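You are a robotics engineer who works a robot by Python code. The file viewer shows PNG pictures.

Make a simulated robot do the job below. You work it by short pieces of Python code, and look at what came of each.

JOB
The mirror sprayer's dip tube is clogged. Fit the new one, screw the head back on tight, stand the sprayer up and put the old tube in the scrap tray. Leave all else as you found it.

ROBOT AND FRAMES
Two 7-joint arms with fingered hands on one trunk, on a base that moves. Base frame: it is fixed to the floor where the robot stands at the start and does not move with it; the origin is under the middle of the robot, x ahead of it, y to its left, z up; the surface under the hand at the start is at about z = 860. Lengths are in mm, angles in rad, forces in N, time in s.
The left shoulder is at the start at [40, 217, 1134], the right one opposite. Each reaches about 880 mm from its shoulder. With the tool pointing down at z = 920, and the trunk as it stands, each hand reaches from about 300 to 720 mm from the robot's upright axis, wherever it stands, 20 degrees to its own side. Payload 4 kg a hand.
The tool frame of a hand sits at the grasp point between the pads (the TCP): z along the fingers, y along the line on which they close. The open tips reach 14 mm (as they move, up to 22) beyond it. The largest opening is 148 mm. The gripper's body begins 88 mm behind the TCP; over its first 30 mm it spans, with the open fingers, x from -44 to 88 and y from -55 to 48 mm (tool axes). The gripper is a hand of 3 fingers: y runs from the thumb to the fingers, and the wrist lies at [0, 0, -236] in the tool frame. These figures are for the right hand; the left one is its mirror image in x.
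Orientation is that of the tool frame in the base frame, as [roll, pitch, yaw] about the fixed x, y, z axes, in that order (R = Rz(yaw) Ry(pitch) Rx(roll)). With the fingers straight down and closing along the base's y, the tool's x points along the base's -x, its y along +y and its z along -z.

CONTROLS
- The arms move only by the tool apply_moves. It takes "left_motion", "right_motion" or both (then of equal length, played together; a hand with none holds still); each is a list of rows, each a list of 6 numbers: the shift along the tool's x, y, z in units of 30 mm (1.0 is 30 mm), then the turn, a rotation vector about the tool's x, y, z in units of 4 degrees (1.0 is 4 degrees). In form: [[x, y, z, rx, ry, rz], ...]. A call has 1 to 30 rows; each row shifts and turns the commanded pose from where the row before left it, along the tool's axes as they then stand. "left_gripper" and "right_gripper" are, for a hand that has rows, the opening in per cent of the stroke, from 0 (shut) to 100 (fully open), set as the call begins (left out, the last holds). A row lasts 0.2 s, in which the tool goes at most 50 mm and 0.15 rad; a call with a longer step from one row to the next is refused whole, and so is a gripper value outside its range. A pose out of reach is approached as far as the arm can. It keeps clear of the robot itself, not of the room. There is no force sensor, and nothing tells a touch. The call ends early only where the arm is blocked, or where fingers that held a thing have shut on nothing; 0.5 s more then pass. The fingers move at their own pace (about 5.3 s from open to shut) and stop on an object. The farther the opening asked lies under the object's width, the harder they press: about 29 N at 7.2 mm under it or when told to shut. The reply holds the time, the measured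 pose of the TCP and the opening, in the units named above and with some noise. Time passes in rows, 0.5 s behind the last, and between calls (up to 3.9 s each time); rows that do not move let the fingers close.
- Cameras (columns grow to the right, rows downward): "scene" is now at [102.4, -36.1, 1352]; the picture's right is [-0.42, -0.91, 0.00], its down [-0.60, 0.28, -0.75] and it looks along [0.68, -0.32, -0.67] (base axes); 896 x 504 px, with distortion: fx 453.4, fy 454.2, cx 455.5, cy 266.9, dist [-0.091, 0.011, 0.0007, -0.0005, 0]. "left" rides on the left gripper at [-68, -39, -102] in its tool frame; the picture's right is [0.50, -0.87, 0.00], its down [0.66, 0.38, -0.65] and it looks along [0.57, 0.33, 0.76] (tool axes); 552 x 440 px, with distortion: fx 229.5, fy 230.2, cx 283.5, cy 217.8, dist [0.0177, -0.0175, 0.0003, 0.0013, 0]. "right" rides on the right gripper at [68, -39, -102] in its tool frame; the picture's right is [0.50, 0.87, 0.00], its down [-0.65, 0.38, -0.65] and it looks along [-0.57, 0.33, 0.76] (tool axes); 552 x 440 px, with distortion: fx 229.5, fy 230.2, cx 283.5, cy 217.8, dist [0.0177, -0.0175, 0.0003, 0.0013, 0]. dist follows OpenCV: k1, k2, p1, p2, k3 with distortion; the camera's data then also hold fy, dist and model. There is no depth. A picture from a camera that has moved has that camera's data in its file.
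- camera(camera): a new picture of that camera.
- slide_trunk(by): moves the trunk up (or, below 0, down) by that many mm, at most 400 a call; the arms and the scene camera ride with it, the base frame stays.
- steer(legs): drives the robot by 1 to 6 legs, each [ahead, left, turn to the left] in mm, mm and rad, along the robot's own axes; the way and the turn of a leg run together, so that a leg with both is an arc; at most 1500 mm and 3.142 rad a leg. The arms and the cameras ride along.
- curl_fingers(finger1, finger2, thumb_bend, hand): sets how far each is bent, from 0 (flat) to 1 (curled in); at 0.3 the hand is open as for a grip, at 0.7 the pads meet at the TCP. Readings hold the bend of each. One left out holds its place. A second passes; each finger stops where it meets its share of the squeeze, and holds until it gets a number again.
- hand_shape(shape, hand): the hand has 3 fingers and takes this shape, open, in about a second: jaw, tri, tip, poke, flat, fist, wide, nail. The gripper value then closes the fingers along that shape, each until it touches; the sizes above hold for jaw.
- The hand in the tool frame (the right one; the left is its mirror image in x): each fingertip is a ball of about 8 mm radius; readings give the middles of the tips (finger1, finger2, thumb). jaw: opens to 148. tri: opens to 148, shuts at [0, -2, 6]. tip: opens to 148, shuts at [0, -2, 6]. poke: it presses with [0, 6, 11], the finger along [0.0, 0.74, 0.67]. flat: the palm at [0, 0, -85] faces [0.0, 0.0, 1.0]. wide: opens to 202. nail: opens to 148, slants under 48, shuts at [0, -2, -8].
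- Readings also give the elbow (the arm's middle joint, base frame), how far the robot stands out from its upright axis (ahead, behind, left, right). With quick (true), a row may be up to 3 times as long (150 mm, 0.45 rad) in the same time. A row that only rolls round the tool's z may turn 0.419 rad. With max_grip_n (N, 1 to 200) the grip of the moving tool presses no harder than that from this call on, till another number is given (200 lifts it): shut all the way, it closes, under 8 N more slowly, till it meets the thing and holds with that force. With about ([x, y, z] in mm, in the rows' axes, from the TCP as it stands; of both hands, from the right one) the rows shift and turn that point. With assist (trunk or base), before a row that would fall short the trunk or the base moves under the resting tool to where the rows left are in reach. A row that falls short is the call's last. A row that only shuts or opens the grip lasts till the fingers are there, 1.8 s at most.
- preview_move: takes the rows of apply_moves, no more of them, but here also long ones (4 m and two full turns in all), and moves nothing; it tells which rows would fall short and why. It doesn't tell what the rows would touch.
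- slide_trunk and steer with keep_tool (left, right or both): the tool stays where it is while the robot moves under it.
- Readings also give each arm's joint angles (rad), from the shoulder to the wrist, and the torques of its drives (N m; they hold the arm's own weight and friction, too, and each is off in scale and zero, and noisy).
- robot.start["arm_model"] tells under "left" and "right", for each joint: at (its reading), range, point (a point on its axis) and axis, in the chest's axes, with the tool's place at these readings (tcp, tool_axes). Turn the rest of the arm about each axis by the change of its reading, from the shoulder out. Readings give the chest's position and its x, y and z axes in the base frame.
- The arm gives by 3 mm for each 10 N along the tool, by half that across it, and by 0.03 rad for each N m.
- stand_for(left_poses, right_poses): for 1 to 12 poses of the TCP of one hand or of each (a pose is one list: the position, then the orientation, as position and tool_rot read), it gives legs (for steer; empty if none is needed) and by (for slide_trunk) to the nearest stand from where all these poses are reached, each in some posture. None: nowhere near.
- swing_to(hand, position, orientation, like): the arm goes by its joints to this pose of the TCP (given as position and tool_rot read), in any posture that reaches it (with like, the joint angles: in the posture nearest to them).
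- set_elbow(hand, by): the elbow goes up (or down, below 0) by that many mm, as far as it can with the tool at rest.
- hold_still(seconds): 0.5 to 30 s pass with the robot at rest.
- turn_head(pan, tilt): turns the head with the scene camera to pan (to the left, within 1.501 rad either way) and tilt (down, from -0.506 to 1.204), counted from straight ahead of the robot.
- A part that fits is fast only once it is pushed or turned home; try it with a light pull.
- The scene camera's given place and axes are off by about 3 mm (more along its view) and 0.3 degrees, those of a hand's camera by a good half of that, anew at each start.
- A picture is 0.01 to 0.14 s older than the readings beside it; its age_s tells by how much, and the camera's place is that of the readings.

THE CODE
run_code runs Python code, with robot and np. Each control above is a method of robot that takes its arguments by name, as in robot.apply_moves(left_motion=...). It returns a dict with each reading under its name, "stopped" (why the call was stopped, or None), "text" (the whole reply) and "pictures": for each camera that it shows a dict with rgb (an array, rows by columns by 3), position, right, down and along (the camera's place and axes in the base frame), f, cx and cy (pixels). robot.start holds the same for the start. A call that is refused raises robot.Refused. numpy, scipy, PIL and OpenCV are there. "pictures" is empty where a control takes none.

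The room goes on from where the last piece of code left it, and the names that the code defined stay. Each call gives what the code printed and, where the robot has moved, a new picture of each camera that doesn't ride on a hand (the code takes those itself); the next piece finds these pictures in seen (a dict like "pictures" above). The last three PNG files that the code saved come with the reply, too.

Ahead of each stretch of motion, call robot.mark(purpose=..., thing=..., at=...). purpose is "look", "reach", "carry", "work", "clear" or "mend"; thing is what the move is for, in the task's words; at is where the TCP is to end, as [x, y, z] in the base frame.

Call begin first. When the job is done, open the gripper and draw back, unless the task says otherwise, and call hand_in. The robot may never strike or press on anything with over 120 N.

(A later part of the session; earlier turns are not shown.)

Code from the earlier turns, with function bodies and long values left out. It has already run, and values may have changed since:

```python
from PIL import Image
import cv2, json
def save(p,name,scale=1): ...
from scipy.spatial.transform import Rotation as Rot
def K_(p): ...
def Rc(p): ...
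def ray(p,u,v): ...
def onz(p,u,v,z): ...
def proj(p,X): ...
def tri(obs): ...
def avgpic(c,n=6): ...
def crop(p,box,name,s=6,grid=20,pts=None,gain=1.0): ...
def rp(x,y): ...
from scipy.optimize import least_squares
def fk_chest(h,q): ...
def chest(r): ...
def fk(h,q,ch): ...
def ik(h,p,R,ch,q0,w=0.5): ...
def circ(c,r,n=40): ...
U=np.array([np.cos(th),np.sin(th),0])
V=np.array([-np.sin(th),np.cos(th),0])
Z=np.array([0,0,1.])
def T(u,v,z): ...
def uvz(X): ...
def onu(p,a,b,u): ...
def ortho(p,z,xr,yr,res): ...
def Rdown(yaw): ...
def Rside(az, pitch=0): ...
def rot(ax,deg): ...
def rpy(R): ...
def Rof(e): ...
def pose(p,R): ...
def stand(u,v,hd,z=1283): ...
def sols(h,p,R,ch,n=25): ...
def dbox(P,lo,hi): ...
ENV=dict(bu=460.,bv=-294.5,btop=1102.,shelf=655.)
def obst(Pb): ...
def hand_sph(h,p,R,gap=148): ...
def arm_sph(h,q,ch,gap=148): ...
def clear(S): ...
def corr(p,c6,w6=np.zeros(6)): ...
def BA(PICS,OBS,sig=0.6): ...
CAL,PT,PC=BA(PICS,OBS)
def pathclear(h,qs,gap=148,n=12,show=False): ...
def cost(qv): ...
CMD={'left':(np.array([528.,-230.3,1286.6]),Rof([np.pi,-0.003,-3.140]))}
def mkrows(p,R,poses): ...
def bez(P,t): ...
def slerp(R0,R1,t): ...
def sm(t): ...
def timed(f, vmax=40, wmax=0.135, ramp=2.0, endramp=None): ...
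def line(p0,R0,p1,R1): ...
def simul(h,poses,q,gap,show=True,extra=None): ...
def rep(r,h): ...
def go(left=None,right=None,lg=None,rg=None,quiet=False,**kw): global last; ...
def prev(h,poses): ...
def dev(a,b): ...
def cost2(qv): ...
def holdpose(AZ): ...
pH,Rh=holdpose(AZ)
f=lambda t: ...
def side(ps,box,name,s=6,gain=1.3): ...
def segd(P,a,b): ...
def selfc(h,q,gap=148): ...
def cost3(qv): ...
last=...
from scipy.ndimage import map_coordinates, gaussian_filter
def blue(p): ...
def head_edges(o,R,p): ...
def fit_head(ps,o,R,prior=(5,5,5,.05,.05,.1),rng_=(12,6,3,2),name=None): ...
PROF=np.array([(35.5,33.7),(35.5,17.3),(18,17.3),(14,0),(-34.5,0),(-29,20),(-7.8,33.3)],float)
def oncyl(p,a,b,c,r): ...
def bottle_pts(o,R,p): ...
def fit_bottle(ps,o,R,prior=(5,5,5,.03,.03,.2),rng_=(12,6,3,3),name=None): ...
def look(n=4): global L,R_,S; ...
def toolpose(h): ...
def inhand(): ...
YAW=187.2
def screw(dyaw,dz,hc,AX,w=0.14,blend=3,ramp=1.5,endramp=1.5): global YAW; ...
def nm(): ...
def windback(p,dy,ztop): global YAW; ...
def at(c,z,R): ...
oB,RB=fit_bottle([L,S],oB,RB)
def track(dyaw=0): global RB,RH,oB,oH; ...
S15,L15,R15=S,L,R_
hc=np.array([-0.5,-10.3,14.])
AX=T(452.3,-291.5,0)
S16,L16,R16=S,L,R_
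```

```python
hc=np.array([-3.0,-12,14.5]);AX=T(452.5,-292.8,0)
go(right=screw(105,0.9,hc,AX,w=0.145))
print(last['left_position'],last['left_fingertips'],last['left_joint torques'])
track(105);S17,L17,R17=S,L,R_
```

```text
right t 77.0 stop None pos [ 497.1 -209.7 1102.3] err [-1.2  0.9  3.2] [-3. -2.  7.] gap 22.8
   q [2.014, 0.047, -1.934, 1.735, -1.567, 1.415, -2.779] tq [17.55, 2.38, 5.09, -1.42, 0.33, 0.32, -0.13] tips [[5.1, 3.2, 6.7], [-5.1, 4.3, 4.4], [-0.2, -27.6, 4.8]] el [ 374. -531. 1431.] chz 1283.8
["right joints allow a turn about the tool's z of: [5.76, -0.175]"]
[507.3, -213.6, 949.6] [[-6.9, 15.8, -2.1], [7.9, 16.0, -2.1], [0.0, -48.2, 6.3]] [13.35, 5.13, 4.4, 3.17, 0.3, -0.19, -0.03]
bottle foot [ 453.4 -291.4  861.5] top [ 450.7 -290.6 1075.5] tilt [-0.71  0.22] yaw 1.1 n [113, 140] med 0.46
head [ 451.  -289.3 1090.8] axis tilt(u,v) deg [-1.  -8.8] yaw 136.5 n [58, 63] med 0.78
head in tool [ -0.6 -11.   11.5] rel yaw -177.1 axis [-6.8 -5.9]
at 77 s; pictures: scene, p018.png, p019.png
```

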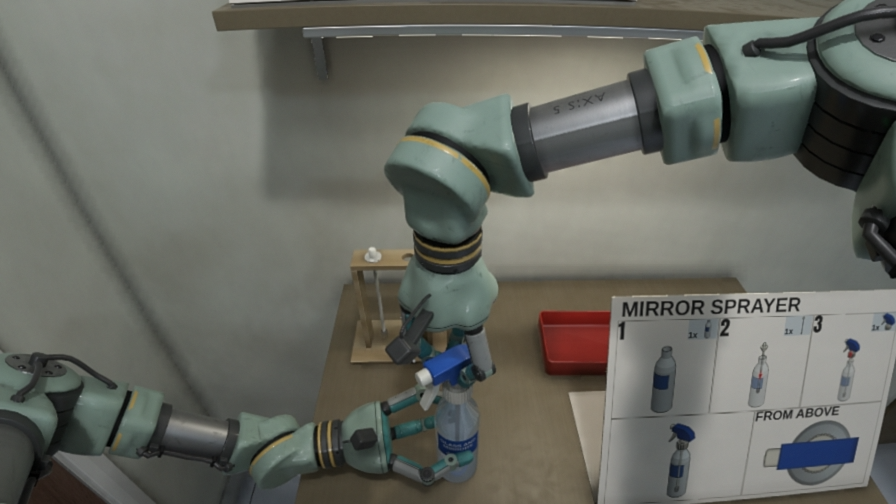

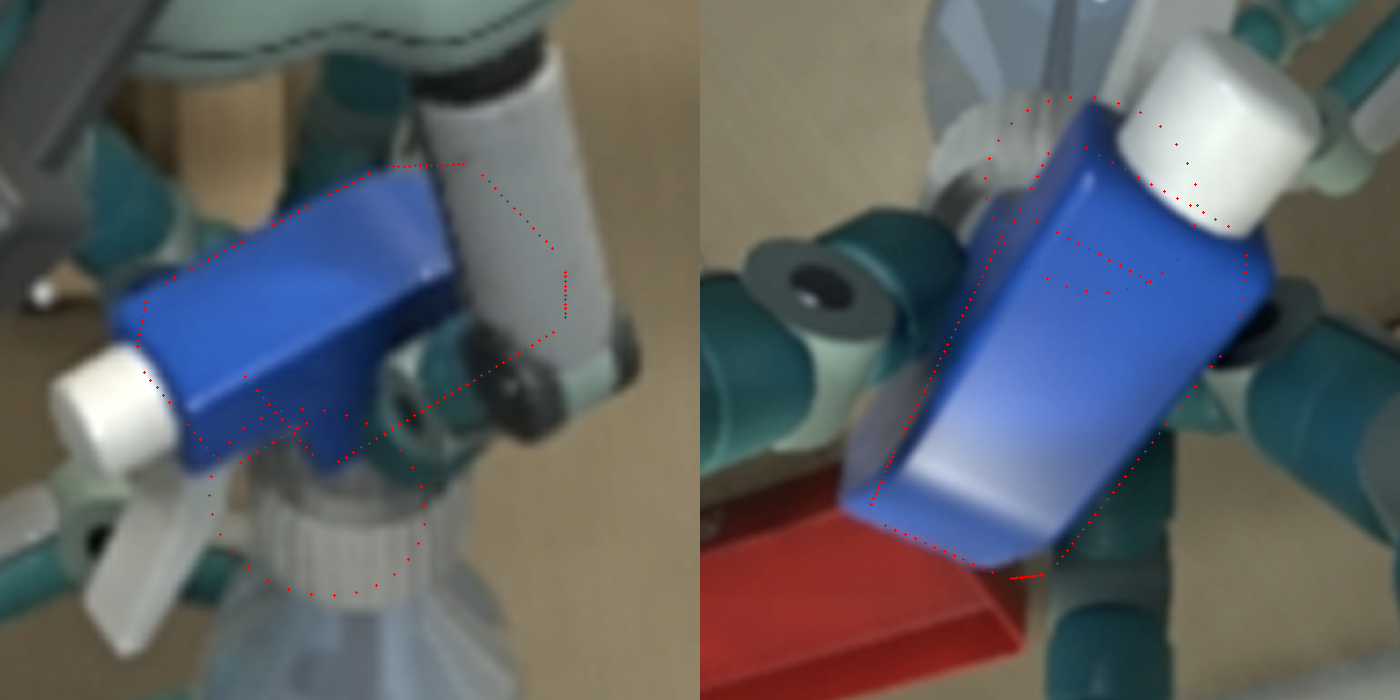

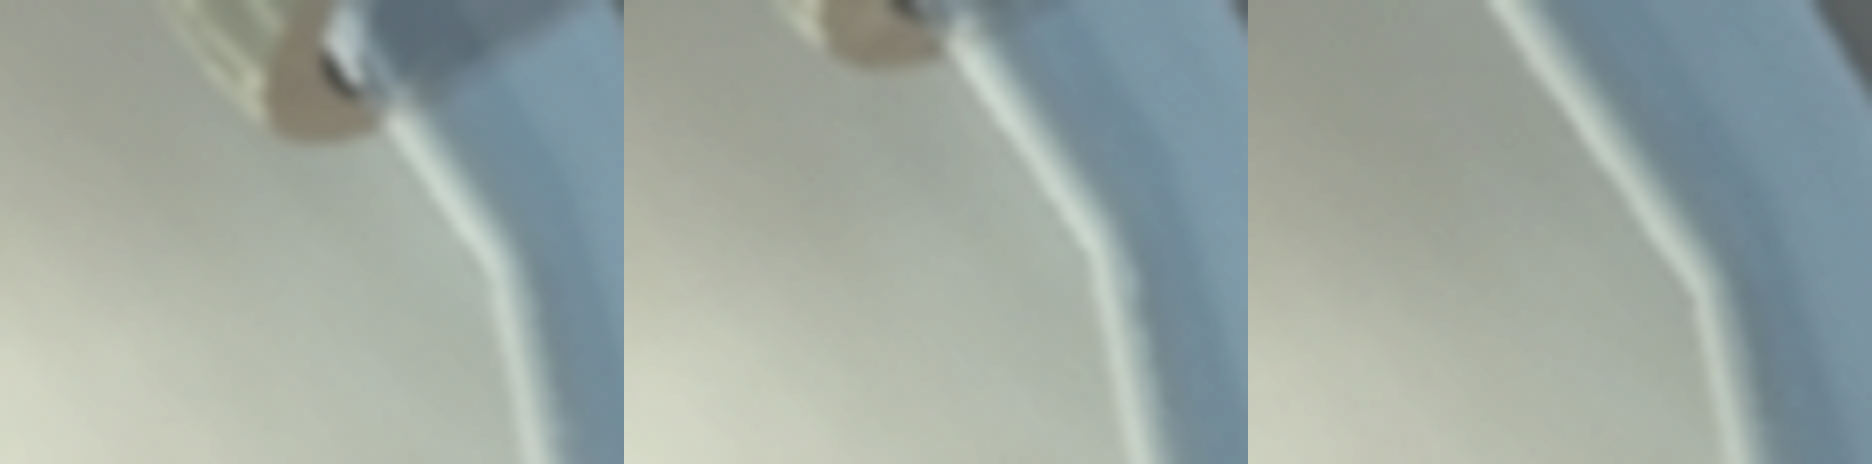

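```python
side([R15,R16,R17],(190,60,390,290),nm(),3,gain=1.5)
def fit_head2(ps,o,R,prior=(5,5,5,.05,.05,.1),rng_=(8,5,3,2,2),name=None,collar=True,verbose=True):
    # gradient-based: blue silhouette + collar's lower rim and sides
    o0,R00=o.copy(),R.copy()
    from matplotlib.path import Path
    for rg_ in rng_:
        data=[]
        for p in ps:
            im=p['rgb'].astype(float);F=(im[...,2]-im[...,1])/(im[...,2]+im[...,1]+20);G=np.log(im+15)
            teal=((im[...,1]-im[...,0])/(im[...,1]+10)>0.2)&(F<0.08)
            P,D=head_edges(o,R,p);c=R.T@(p['position']-o)
            # drop self-hidden / inner points: a ray slightly outside must miss the body
            a=proj(p,P@R.T+o);t=proj(p,(P+D*.5)@R.T+o)-a;t/=np.linalg.norm(t,axis=1)[:,None];nn=np.c_[t[:,1],-t[:,0]]
            msk=np.zeros((im.shape[0]*4,im.shape[1]*4),np.uint8);Vt=[(proj(p,np.array([[x,y,z] for x,z in PROF])@R.T+o)*4).round().astype(np.int32) for y in(-11,11)]
            for v in Vt: cv2.fillPoly(msk,[v],1)
            for i in range(7): j=(i+1)%7;cv2.fillPoly(msk,[np.array([Vt[0][i],Vt[0][j],Vt[1][j],Vt[1][i]])],1)
            ins=lambda q:map_coordinates(msk,[q[:,1]*4,q[:,0]*4],order=0)>0
            i1,i2=ins(a+nn*1.2),ins(a-nn*1.2);ok=i1!=i2;nn[i1]*=-1
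            P,a,nn=P[ok],a[ok],nn[ok];K=np.zeros(len(P))
            if collar:
                az=np.arctan2(c[1],c[0]);an=az+np.radians(np.arange(-88,89,6));Q=np.c_[RC*np.cos(an),RC*np.sin(an),np.full(len(an),ZC)];Dq=np.c_[-np.sin(an),np.cos(an),0*an]
                b=proj(p,Q@R.T+o);t=proj(p,(Q+Dq*.3)@R.T+o)-b;t/=np.linalg.norm(t,axis=1)[:,None];n2=np.c_[t[:,1],-t[:,0]];n2*=np.sign(((b-proj(p,o+R@[0,0,ZC]))*n2).sum(1))[:,None]
                ok=~(ins(b)|ins(b+2*n2)|ins(b-3*n2));P=np.vstack([P,Q[ok]]);a=np.vstack([a,b[ok]]);nn=np.vstack([nn,n2[ok]]);K=np.r_[K,np.ones(ok.sum())]
            s=np.arange(-rg_-1,rg_+1.01,.25);X=a[:,None]+nn[:,None]*s[None,:,None];keep=[];tg=[]
            for i in range(len(P)):
                co=[X[i,:,1],X[i,:,0]]
                if K[i]==0:
                    v=map_coordinates(im[...,2]-im[...,1],co,order=1,cval=np.nan);g=-gaussian_filter(v,3,order=1);thr=1.2
                else:
                    g=np.sqrt(sum(gaussian_filter(map_coordinates(im[...,k],co,order=1,cval=np.nan),3,order=1)**2 for k in range(3)));thr=2.0
                if np.isnan(g).any(): continue
                k=np.argmax(g)
                if g[k]<thr or k<3 or k>len(s)-4: continue
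                if map_coordinates(teal*1.,[X[i,max(0,k-8):k+10,1],X[i,max(0,k-8):k+10,0]],order=0).sum()>2: continue
                keep.append(i);tg.append(X[i,k])
            if keep: data.append((p,P[keep],nn[keep],np.array(tg)))
        def f(x):
            Rx=cv2.Rodrigues(x[3:]/100)[0]@R00
            return np.concatenate([((proj(p,P@Rx.T+o0+x[:3])-tg)*nn).sum(1) for p,P,nn,tg in data]+[x[:3]/prior[:3]]+[x[3:]/100/prior[3:]/5]*25)
        sol=least_squares(f,np.r_[o-o0,100*Rot.from_matrix(R@R00.T).as_rotvec()],loss='cauchy',f_scale=.8)
        o=o0+sol.x[:3];R=cv2.Rodrigues(sol.x[3:]/100)[0]@R00
    if verbose: print('head',uvz(o).round(1),'collar',uvz(o+R[:,2]*ZC).round(1),'tilt',np.degrees(uvz(R[:,2])[:2]).round(1),'yaw',np.degrees(np.arctan2(R[1,0],R[0,0])).round(1),'n',[len(d[1]) for d in data],'med',np.median(np.abs(sol.fun[:-78])).round(2))
    if name:
        ims=[]
        for p,P,nn,tg in data:
            a0=proj(p,np.vstack([head_edges(o,R,p)[0],circ([0,0,ZC],RC,30)])@R.T+o);c=(a0.max(0)+a0.min(0))/2;w=int(np.abs(a0-c).max()*1.35)+5;s=640/(2*w)
            Mx=np.array([[s,0,320-s*c[0]],[0,s,320-s*c[1]]]);im=np.clip(cv2.warpAffine(p['rgb'],Mx,(640,640),flags=cv2.INTER_CUBIC)*1.4,0,255).astype(np.uint8)
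            for q in proj(p,P@R.T+o)@Mx[:,:2].T+Mx[:,2]: cv2.circle(im,(int(round(q[0])),int(round(q[1]))),1,(255,0,0),-1)
            ims.append(im)
        Image.fromarray(np.hstack(ims)).save(name)
    return o,R
RC,ZC=17.5,-34.
try:
    import matplotlib
except Exception as e:
    import sys,types; m=types.ModuleType('matplotlib');mp=types.ModuleType('matplotlib.path');mp.Path=None;sys.modules['matplotlib']=m;sys.modules['matplotlib.path']=mp
p,R=toolpose('right')
oH,RH=fit_head2([R_],p+R@hc,rot(Z,130));inhand()
oH,RH=fit_head2([S,R_],oH,RH,name=nm());inhand()
```

```text
head [ 448.1 -292.  1089.2] collar [ 448.1 -292.4 1055.2] tilt [-0.1  0.7] yaw 130.8 n [88] med 0.09
head in tool [ -1.1 -15.   13.1] rel yaw 177.2 axis [0.5 0.3]
head [ 448.  -291.8 1089.7] collar [ 447.9 -292.  1055.7] tilt [0.1 0.2] yaw 130.8 n [87, 84] med 0.53
head in tool [ -0.9 -15.   12.6] rel yaw 177.2 axis [-0.   0.2]
at 77 s; pictures: p020.png, p021.png
```

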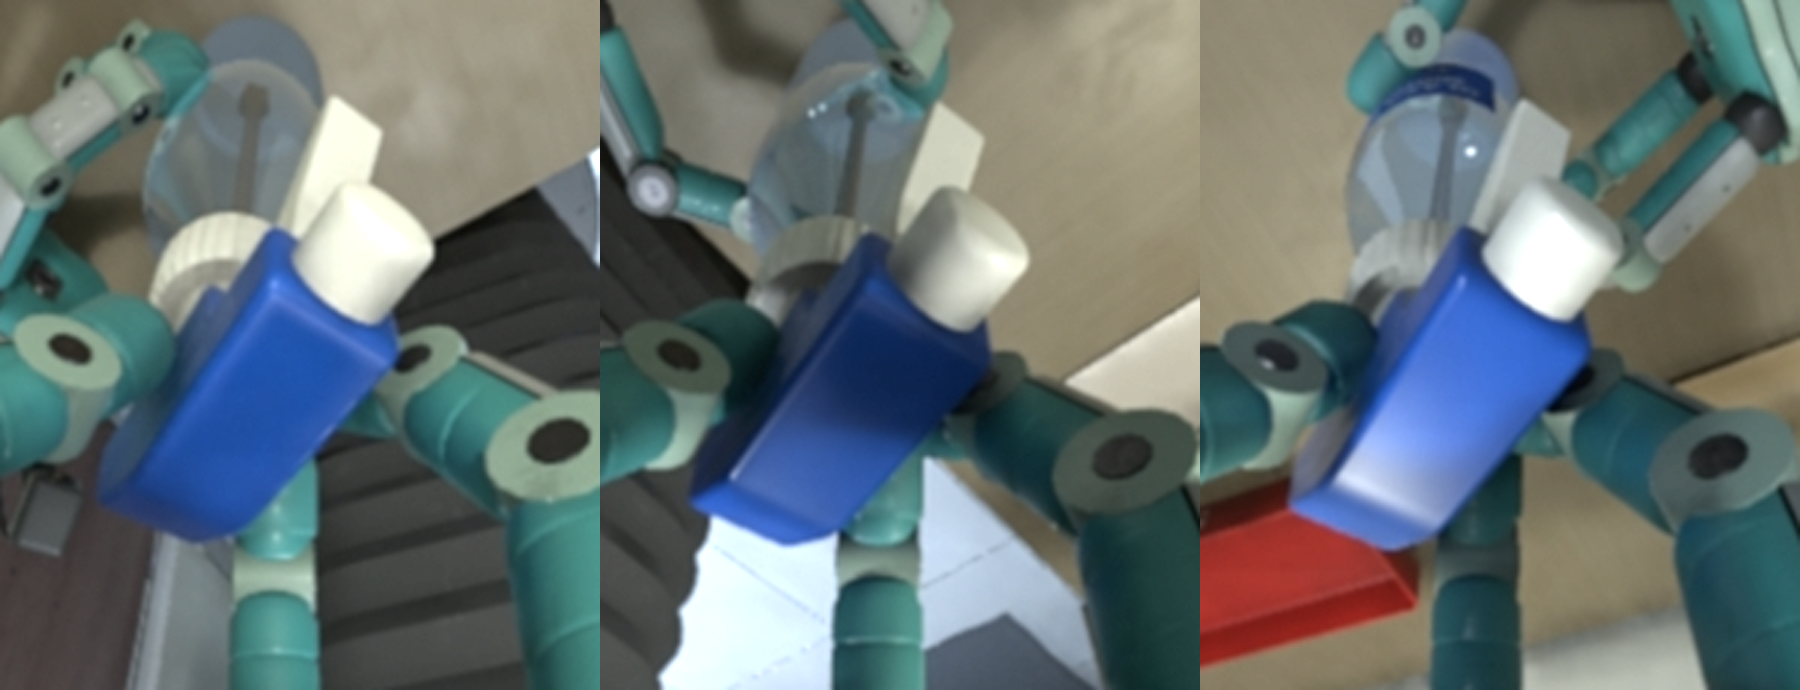

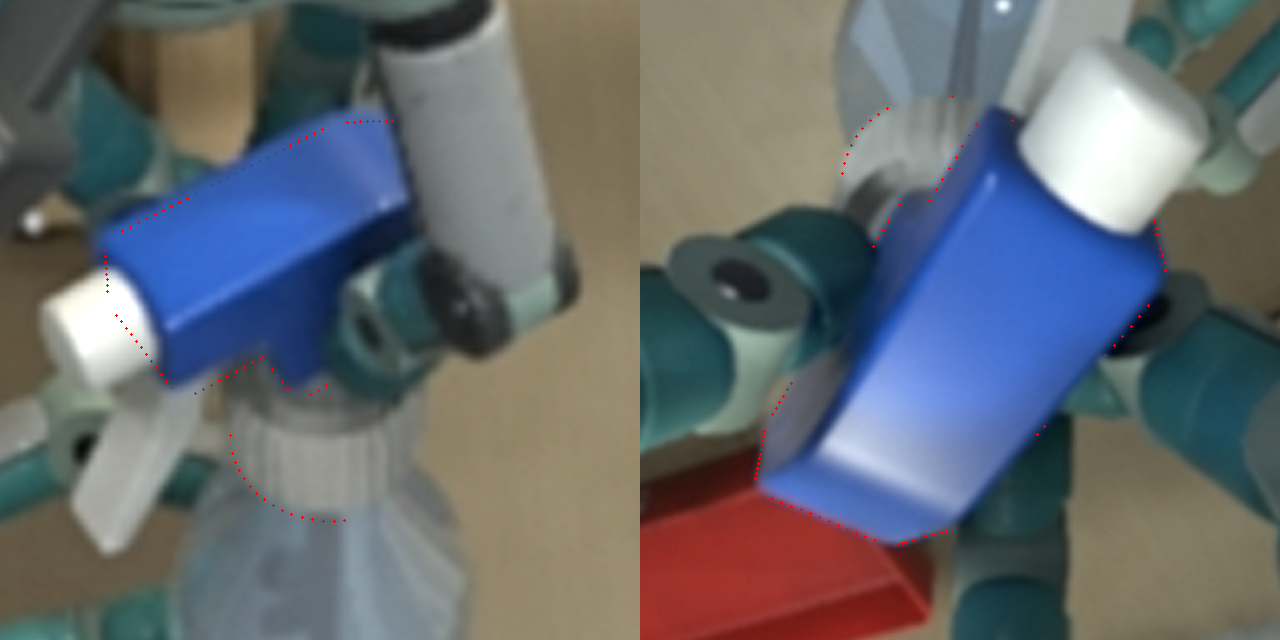

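```python
REF_OFF=dict(cmd=CMD['right'],meas=toolpose('right'),oH=oH.copy(),RH=RH.copy(),oB=oB.copy(),RB=RB.copy(),YAW=YAW,left=CMD['left'],ql=last['left_joint angles'])
p,R=CMD['right']
robot.mark(purpose='carry',thing='spray head',at=[float(x) for x in T(400,-470,1190)])
go(right=timed(line(p,R,p+50*Z+1.0*U,R),9,0.1,3,1))
print(last['left_position'],last['left_fingertips'],last['left_joint torques'])
look();S18,L18,R18=S,L,R_
oB,RB=fit_bottle([L,S],oB,RB)
p,R=toolpose('right');hc=np.array([-1,-15,13.])
oH,RH=fit_head2([S,R_],p+R@hc,rot(Z,131),name=nm());inhand()
crop(S,(390,290,520,440),nm(),7,grid=10,gain=1.4)
crop(R_,(200,40,360,200),nm(),6,grid=10,gain=1.4)
```

```text
right t 79.9 stop None pos [ 497.7 -208.9 1150.1] err [-1.6  1.5  1. ] [-4. -0.  5.] gap 22.8
   q [2.091, 0.059, -1.89, 1.695, -1.504, 1.503, -2.864] tq [16.51, 2.07, 4.96, -2.18, 0.04, 0.08, -0.08] tips [[5.1, 3.2, 6.7], [-5.1, 4.3, 4.4], [-0.2, -27.6, 4.8]] el [ 360. -535. 1458.] chz 1283.8
["right joints allow a turn about the tool's z of: [6.283, 0.0]"]
[507.8, -213.6, 949.5] [[-6.9, 15.8, -2.1], [7.9, 16.0, -2.1], [0.0, -48.2, 6.3]] [12.58, 4.42, 4.38, 3.87, 0.07, -0.35, -0.03]
bottle foot [ 453.2 -291.4  861.4] top [ 451.6 -290.8 1075.4] tilt [-0.42  0.14] yaw 1.1 n [115, 137] med 0.44
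head [ 449.2 -290.6 1136.8] collar [ 448.9 -290.6 1102.8] tilt [0.7 0. ] yaw 130.6 n [86, 92] med 0.26
head in tool [ -0.8 -14.1  13.3] rel yaw 177.1 axis [-0.5  0.4]
at 80 s; pictures: scene, p022.png, p023.png, p024.png
```

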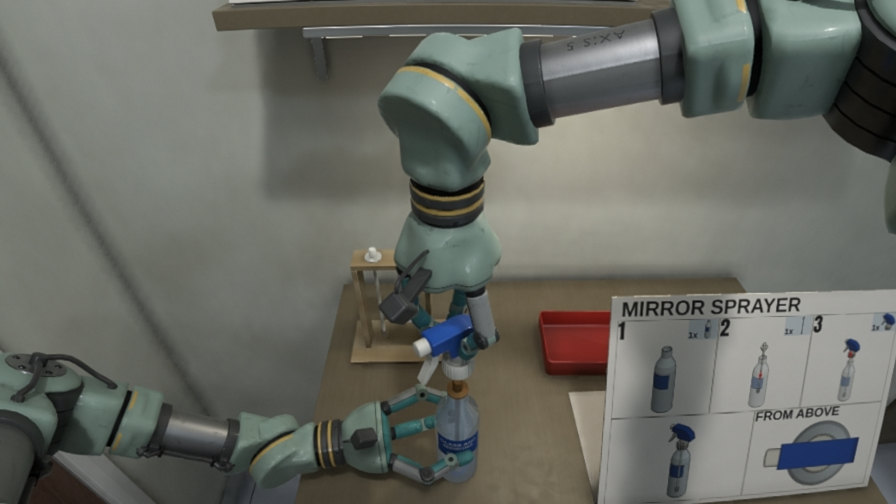

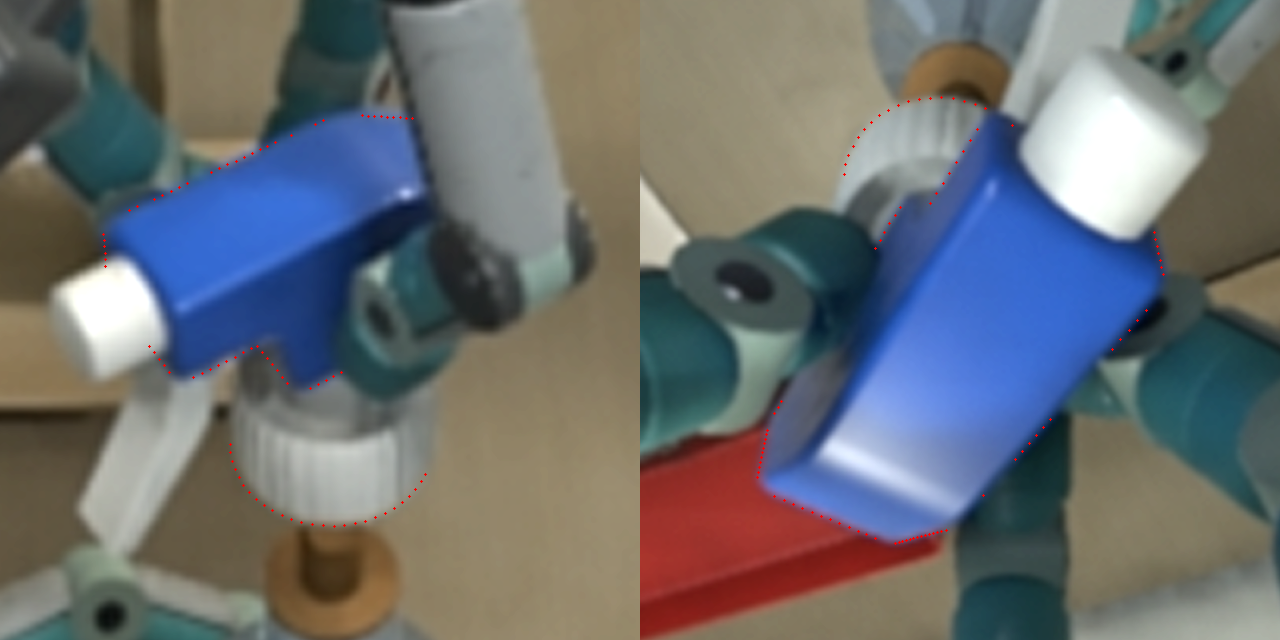

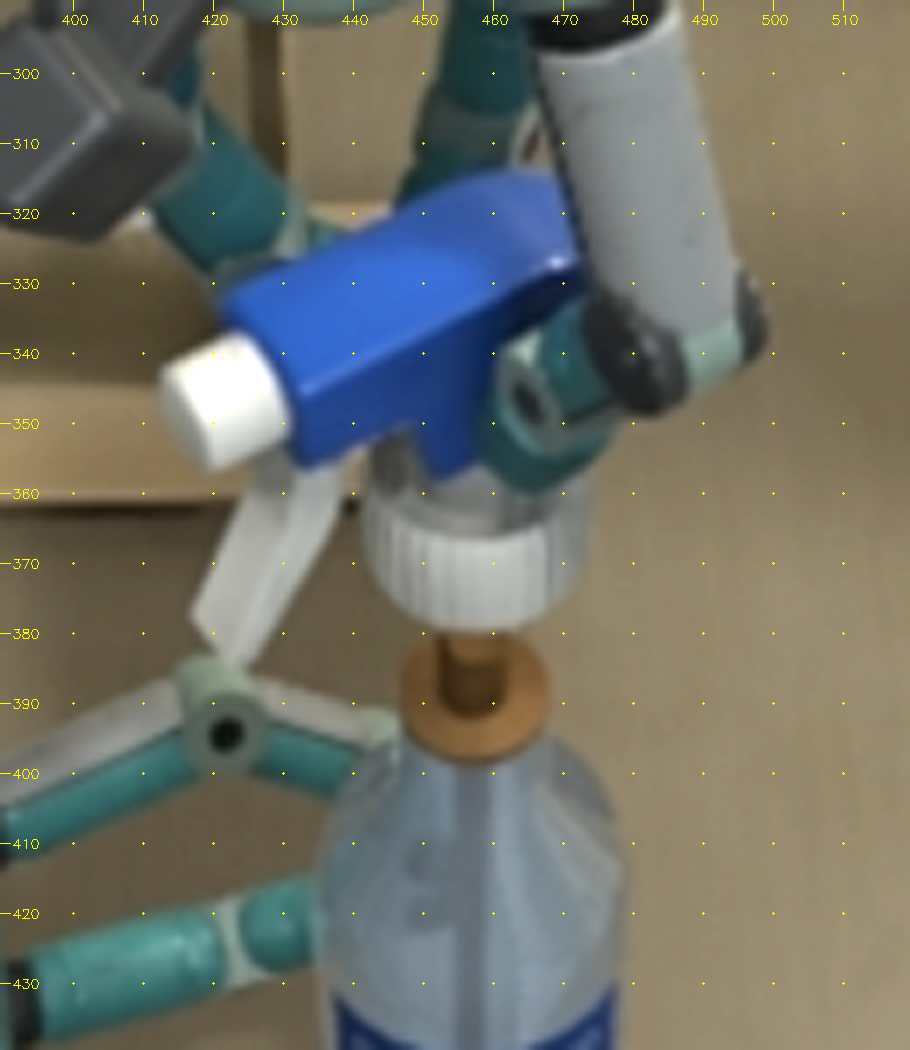

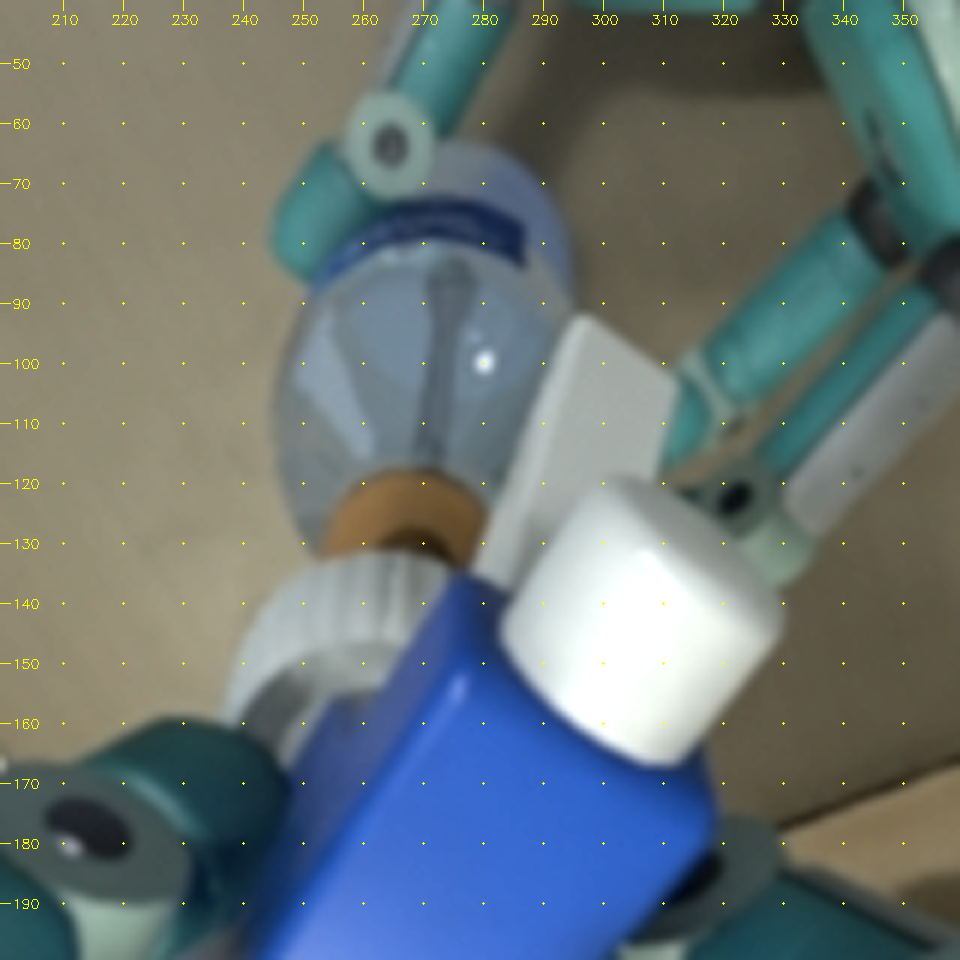

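```python
p,R=CMD['right'];PARK=T(420,-510,1180)
PL=timed(lambda t:(bez([p,p+30*Z-30*V,PARK],t),R),30,0.1,2,3)
print(len(PL),simul('right',PL,np.array(last['right_joint angles']),23,show=False,extra=[[0,-14,35,20],[45,-14,20,20]]));prev('right',PL)
go(right=PL,left=[CMD['left']],lg=72)
look();S19,L19,R19=S,L,R_
oB,RB=fit_bottle([L,S,R_],oB,RB,name=nm())
crop(S,(420,360,500,440),nm(),10,grid=5,gain=1.4)
crop(R_,(0,0,552,440),nm(),2,grid=0,gain=1.4)
```

```text
11 (array([ 2.319,  0.627, -2.121,  2.111, -1.571,  1.461, -3.002]), {'table': 278, 'shelf': 135, 'rack': 211, 'tray': 313, 'card': 92, 'bottle': 83, 'head': 29, 'x_table': 238, 'x_shelf': 309, 'x_rack': 218, 'x_tray': 293, 'x_card': 89, 'x_bottle': 43, 'x_head': -11})
right hand would fall short: row 7, 8, 9, 10 (row 7: joint 7 at its end (1 is at the shoulder); short by 28.0 mm and 0.017 rad; another posture of the arm reaches the last pose; with assist the robot looks for a place from which the rows are in reach)
right fingertips at the last pose, as now bent (base frame): [[491.0, -433.0, 1174.0], [499.0, -441.0, 1176.0], [471.0, -458.0, 1175.0]]
left t 81.8 stop None pos [ 508.4 -213.9  949.6] err [-0.4  1.3  1.6] [-2. -3.  1.] gap 108.0
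   q [1.047, 0.817, -2.005, 1.761, -2.007, -0.777, -1.374] tq [13.37, 4.26, 4.56, 3.91, 0.07, -0.51, -0.04] tips [[-54.3, 30.6, 5.9], [53.0, 30.8, 6.2], [-0.5, -61.3, 6.5]] el [ 367.  142. 1139.] chz 1282.2
right t 81.8 stop None pos [ 495.5 -351.4 1177.5] err [ 3.2 89.2 -2.5] [ 2.  1. -3.] gap 23.4
   q [2.215, 0.426, -1.977, 1.951, -1.501, 1.522, -3.011] tq [16.42, -0.75, 4.5, -2.41, 0.07, 0.28, -0.04] tips [[5.1, 3.2, 6.7], [-5.7, 3.0, 3.6], [-0.2, -27.6, 4.8]] el [ 304. -660. 1479.] chz 1282.2
['right hand out of reach, approached as far as the arm can: row 7 (row 7: joint 7 at its end (1 is at the shoulder); short by 19.0 mm and 0.017 rad)', "left joints allow a turn about the tool's z of: [2.094, -4.363]", "right joints allow a turn about the tool's z of: [6.283, 0.0]"]
bottle foot [ 455.4 -292.6  860.7] top [ 456.3 -293.6 1074.7] tilt [ 0.25 -0.27] yaw -4.8 n [136, 167, 148] med 0.51
at 82 s; pictures: scene, p025.png, p026.png, p027.png
```

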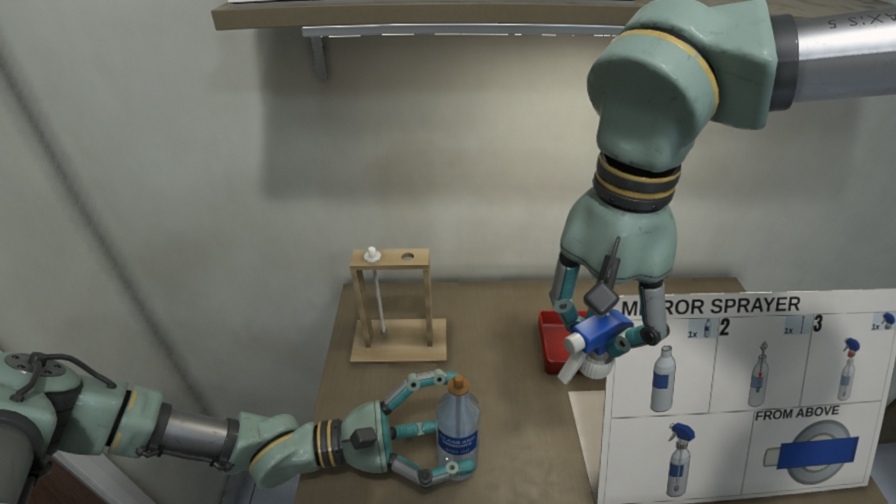

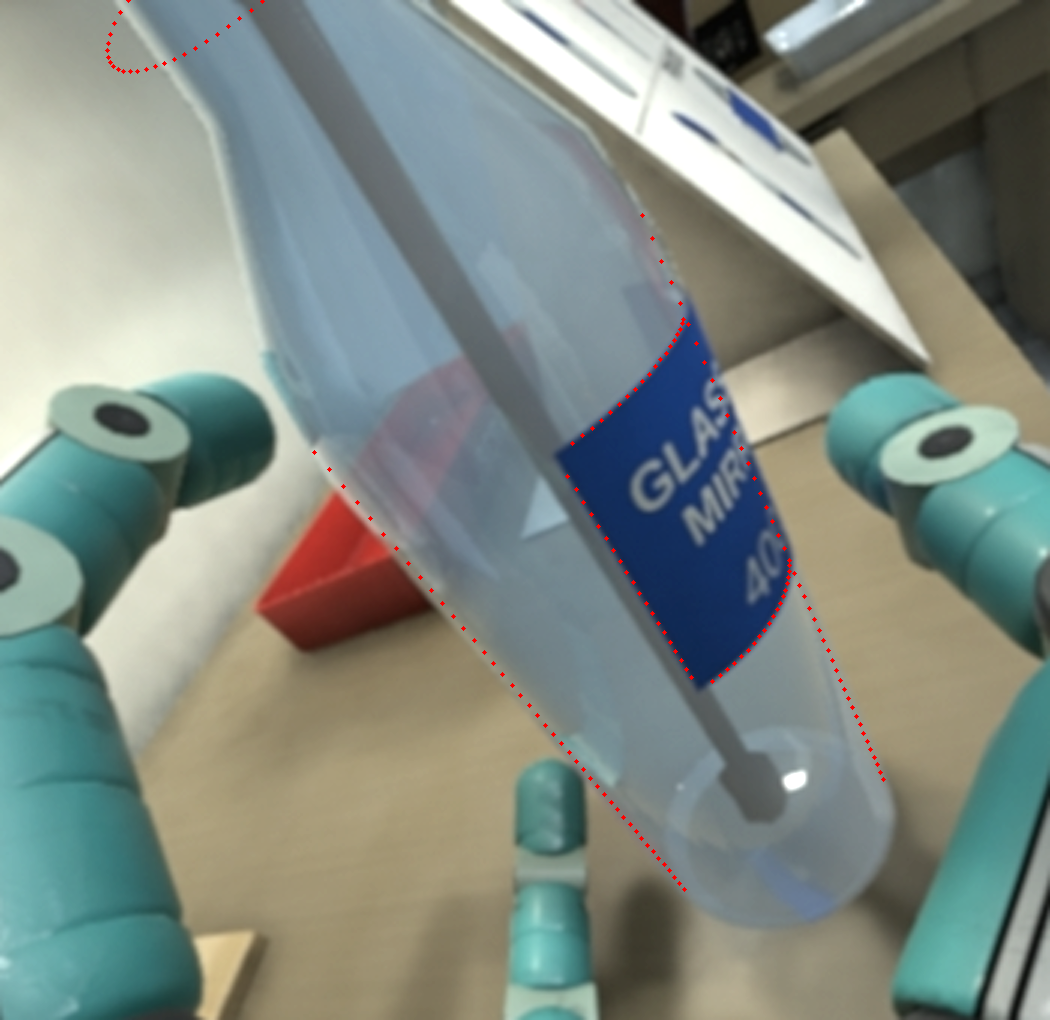

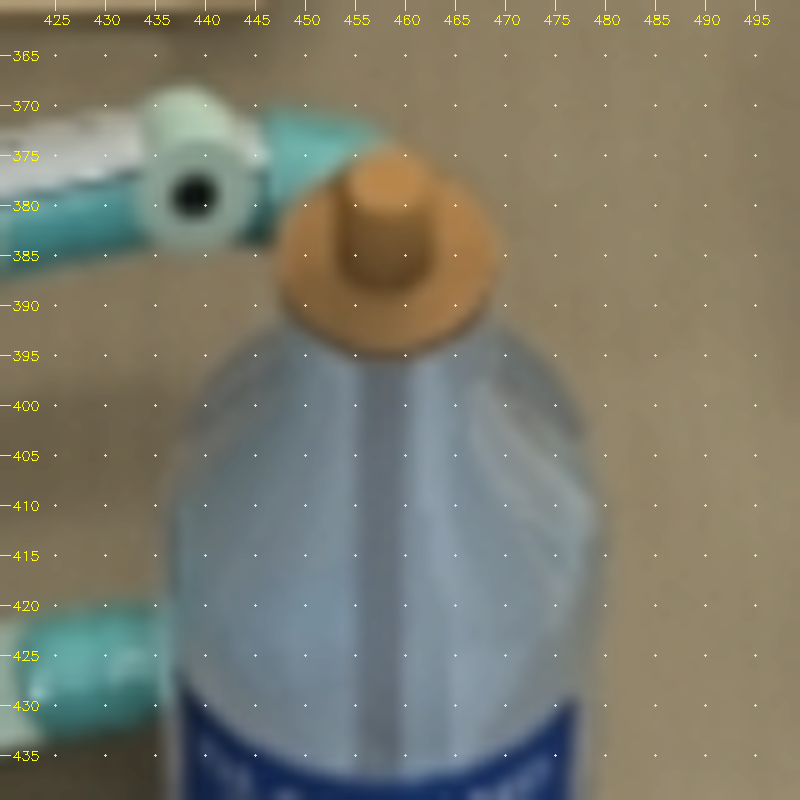

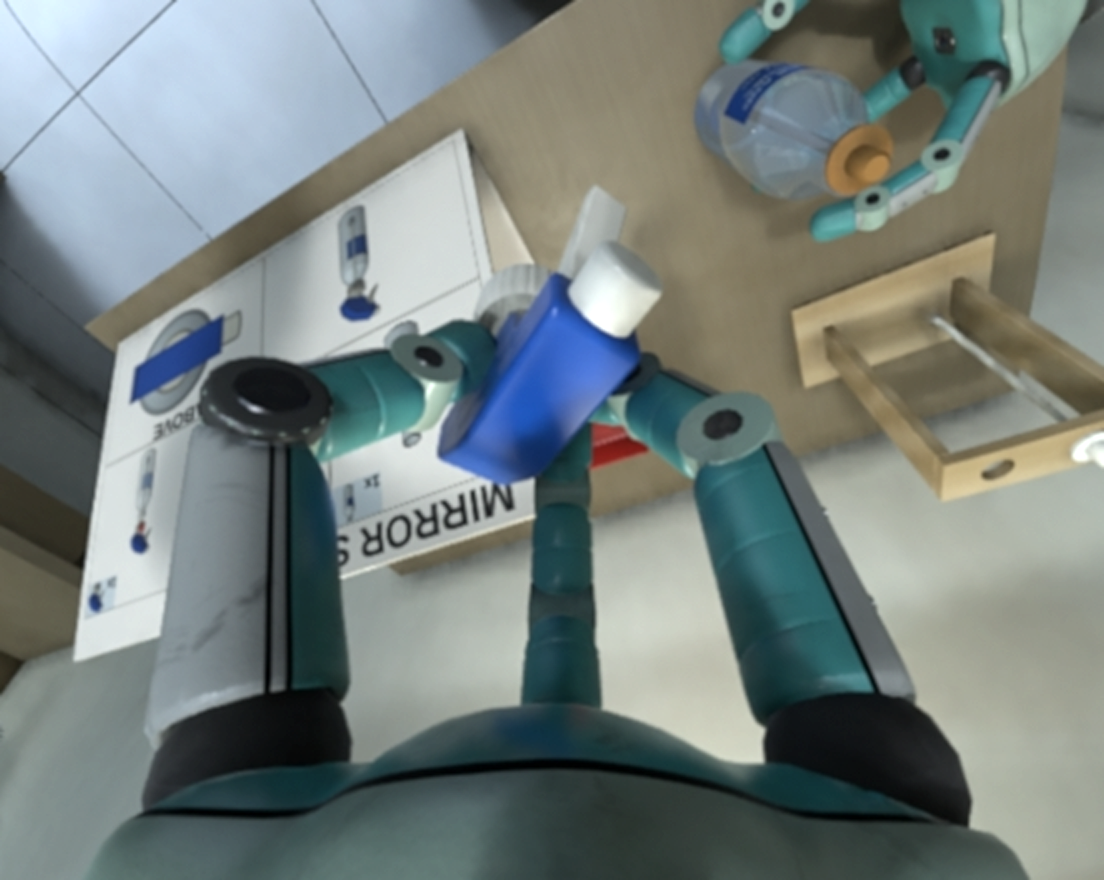

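```python
CMD['right']=(np.array(last['right_position'])-[-1,1.3,0.5],Rdown(YAW))
_go=go
def go(left=None,right=None,**kw):
    a={}
    n=max(len(v) for v in (left,right) if v is not None)
    for h,v in dict(left=left,right=right).items():
        if v is not None:
            v=list(v)+[v[-1]]*(n-len(v))
            if n>30: v=[v[int(round(i))] for i in np.linspace(0,n-1,30)]
            a[h+'_motion']=mkrows(*CMD[h],v)
    t=robot.preview_move(**a)['text']
    if not t.startswith('every row'): raise RuntimeError('preview: '+t)
    r=_go(left=left,right=right,**kw)
    if 'out of reach' in r['text']: raise RuntimeError('fell short')
    return r
crop(R19,(395,50,460,110),nm(),12,grid=5,gain=1.3)
crop(R19,(385,105,552,260),nm(),6,grid=10,gain=1.3,pts=proj(R19,list(PT.values())))
crop(S19,(340,235,460,370),nm(),8,grid=5,gain=1.3,pts=proj(S19,list(PT.values())))
```

```text
at 82 s; pictures: p028.png, p029.png, p030.png
```

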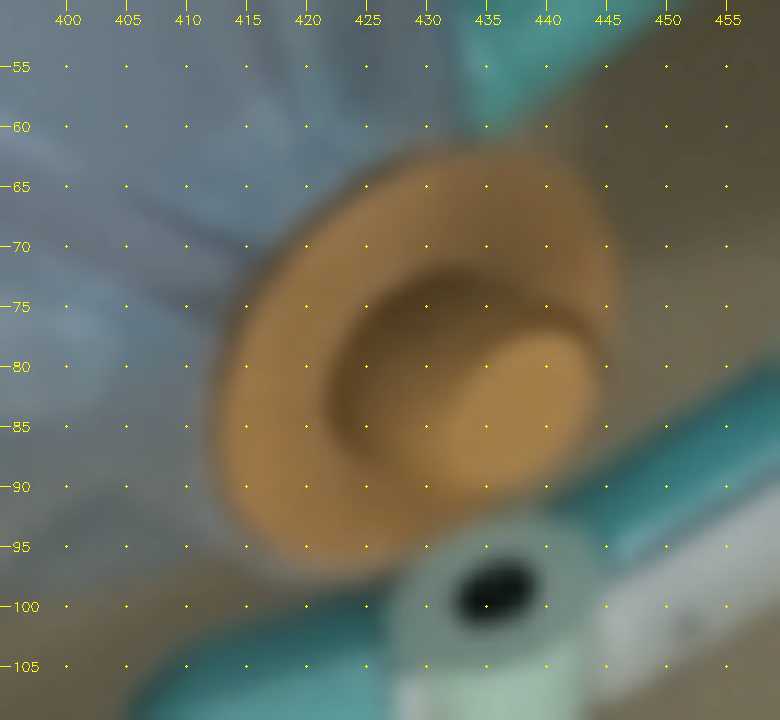

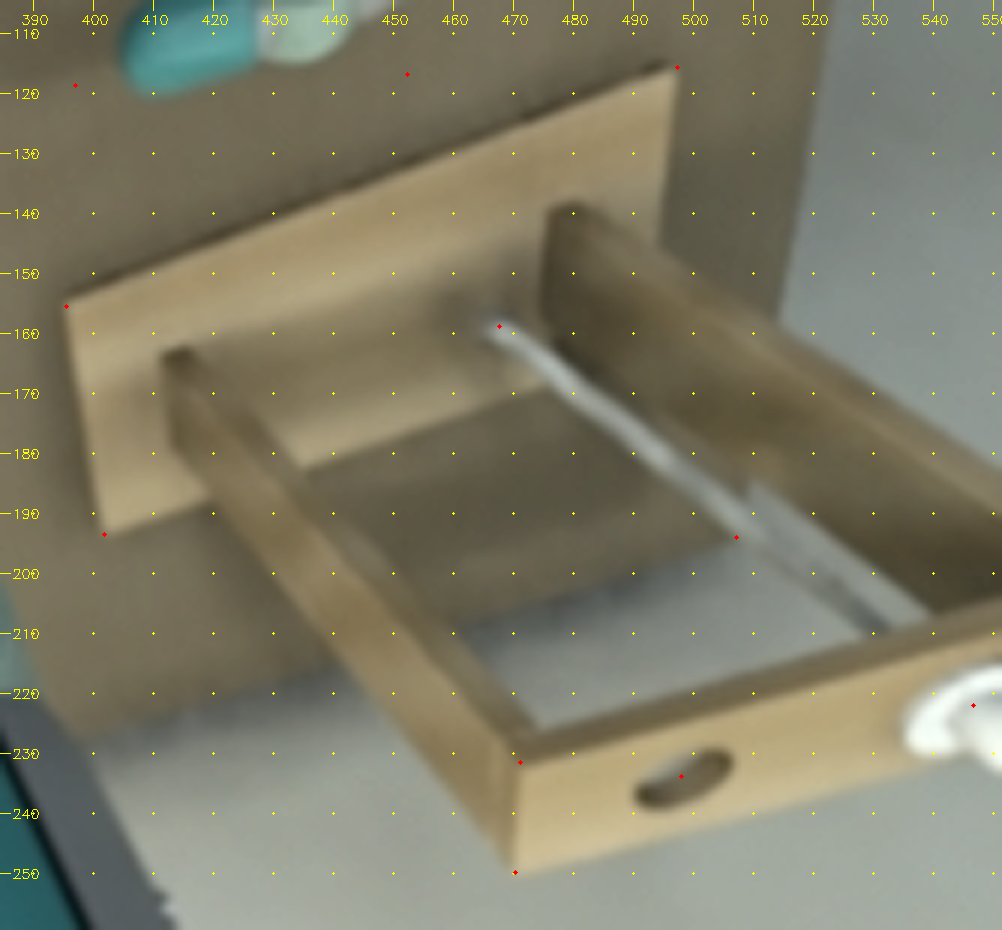

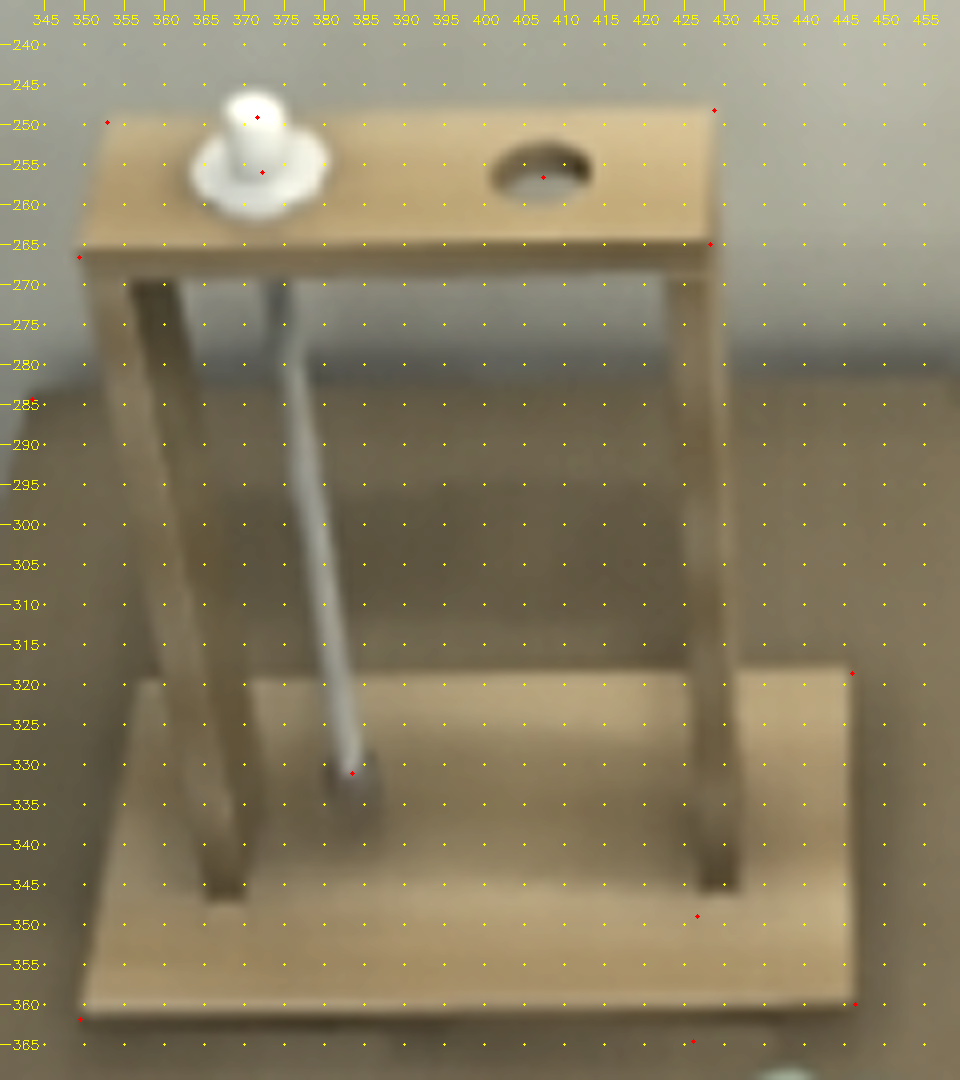

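```python
fl,e=tri([(S19,458,384.6),(R19,429.4,79.8)]);print(uvz(fl),e)
st,e=tri([(S19,458.2,377),(R19,437.3,83.8)]);print(uvz(st),e)
print(uvz(tri([(S19,407.2,256.1),(R19,498.5,234.3),(PC['S1'],340.8,225.9),(PC['S0'],323.7,140.1)])[0]))
ENV.update(bu=456.,bv=-293.,btop=1060.)
p0,R0_=CMD['left'];Rt=Rdown(30);d=R0_[:,2]
pT=np.array([*((fl+st)/2)[:2],fl[2]+16])
f=lambda t:(bez([p0,p0-d*95+Rh[:,1]*2,p0-d*150+40*Z+10*U,pT+130*Z-d*70+25*U,pT+45*Z],t),slerp(R0_,Rt,sm((t-.2)/0.8)*.6+.4*max(0,(t-.2)/.8)))
PL=timed(f,30,0.125,3,3);print(len(PL))
print(simul('left',PL,np.array(last['left_joint angles']),108));prev('left',PL)
p,R=CMD['right'];PARK=T(420,-530,1180)
PR=timed(line(p,R,PARK,Rdown(YAW-28)),25,0.1,2,3);prev('right',PR)
```

```text
[ 455.851 -292.493 1057.823] [np.float64(0.37086840166052976), np.float64(0.3708684016604065)]
[ 456.17  -292.706 1071.904] [np.float64(0.5608537342525031), np.float64(0.5608537342525848)]
[ 689.755 -221.208 1060.682]
19
[ 470. -285.  948.] [ 1.05  0.81 -2.01  1.73 -2.02 -0.8  -1.34] 0.0 el [ 370.  143. 1138.] [('bottle', 9), ('table', 16), ('rack', 136)]
[ 468. -271.  949.] [ 1.05  0.85 -2.02  1.74 -2.04 -0.83 -1.31] 0.0 el [ 365.  152. 1143.] [('bottle', 11), ('table', 16), ('rack', 138)]
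[ 465. -248.  952.] [ 1.06  0.9  -2.04  1.75 -2.08 -0.86 -1.26] 0.0 el [ 357.  168. 1152.] [('table', 20), ('bottle', 22), ('rack', 142)]
[ 462. -222.  964.] [ 1.14  0.96 -2.12  1.79 -2.08 -0.88 -1.23] 0.0 el [ 350.  185. 1174.] [('table', 32), ('bottle', 40), ('rack', 147)]
[ 461. -206.  981.] [ 1.26  1.06 -2.16  1.92 -2.16 -0.69 -1.22] 0.0 el [ 338.  208. 1207.] [('bottle', 53), ('table', 55), ('rack', 156)]
[ 460. -198.  998.] [ 1.35  1.13 -2.14  2.03 -2.32 -0.45 -1.13] 0.0 el [ 324.  224. 1230.] [('bottle', 58), ('table', 75), ('rack', 165)]
[ 460. -194. 1014.] [ 1.54  1.15 -2.25  2.13 -2.41 -0.27 -1.05] 0.0 el [ 324.  229. 1261.] [('bottle', 60), ('table', 92), ('rack', 172)]
[ 461. -194. 1031.] [ 1.78  1.12 -2.42  2.21 -2.43 -0.12 -0.99] 0.0 el [ 332.  223. 1300.] [('bottle', 61), ('table', 110), ('rack', 170)]
[ 461. -195. 1047.] [ 1.87  1.12 -2.37  2.27 -1.6   0.14 -1.84] 0.0 el [ 331.  222. 1316.] [('bottle', 63), ('table', 129), ('rack', 170)]
[ 461. -199. 1063.] [ 1.95  1.08 -2.32  2.31 -1.81  0.35 -1.6 ] 0.0 el [ 338.  214. 1336.] [('bottle', 66), ('table', 149), ('rack', 170)]
[ 461. -204. 1079.] [ 1.98  1.03 -2.22  2.33 -1.83  0.57 -1.56] 0.0 el [ 350.  201. 1351.] [('bottle', 64), ('table', 169), ('rack', 171)]
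[ 462. -211. 1095.] [ 2.    0.96 -2.12  2.32 -1.81  0.77 -1.54] 0.0 el [ 365.  181. 1367.] [('bottle', 65), ('rack', 173), ('table', 189)]
[ 462. -220. 1109.] [ 2.03  0.87 -2.04  2.28 -1.77  0.94 -1.54] 0.0 el [ 382.  155. 1386.] [('bottle', 67), ('rack', 174), ('shelf', 177)]
[ 462. -230. 1122.] [ 2.06  0.76 -1.99  2.23 -1.72  1.09 -1.55] 0.0 el [ 397.  123. 1407.] [('bottle', 71), ('shelf', 164), ('rack', 176)]
[ 461. -244. 1132.] [ 2.07  0.64 -1.94  2.16 -1.68  1.24 -1.57] 0.0 el [ 412.   86. 1422.] [('bottle', 75), ('shelf', 154), ('rack', 179)]
[ 460. -260. 1137.] [ 2.04  0.53 -1.88  2.06 -1.69  1.42 -1.59] 0.0 el [ 427.   46. 1425.] [('bottle', 76), ('shelf', 146), ('card', 173)]
[ 458. -279. 1131.] [ 1.98  0.42 -1.82  1.98 -1.73  1.57 -1.61] 0.0 el [ 442.    7. 1415.] [('bottle', 72), ('shelf', 143), ('card', 153)]
[ 457. -290. 1122.] [ 1.95  0.37 -1.82  1.94 -1.75  1.61 -1.6 ] 0.0 el [ 448.  -13. 1409.] [('bottle', 66), ('card', 141), ('shelf', 143)]
[ 456. -293. 1119.] [ 1.95  0.36 -1.82  1.93 -1.76  1.61 -1.6 ] 0.0 el [ 450.  -18. 1407.] [('bottle', 64), ('card', 138), ('shelf', 140)]
(array([ 1.946,  0.356, -1.818,  1.934, -1.756,  1.612, -1.596]), {'table': 16, 'shelf': 140, 'rack': 136, 'tray': 197, 'card': 138, 'bottle': 9})
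every row is in reach
left fingertips at the last pose, as now bent (base frame): [[547.0, -251.0, 1114.0], [494.0, -159.0, 1114.0], [441.0, -251.0, 1114.0]]
every row is in reach
right fingertips at the last pose, as now bent (base frame): [[496.0, -453.0, 1174.0], [498.0, -464.0, 1176.0], [467.0, -466.0, 1175.0]]
at 82 s; pictures: scene
```

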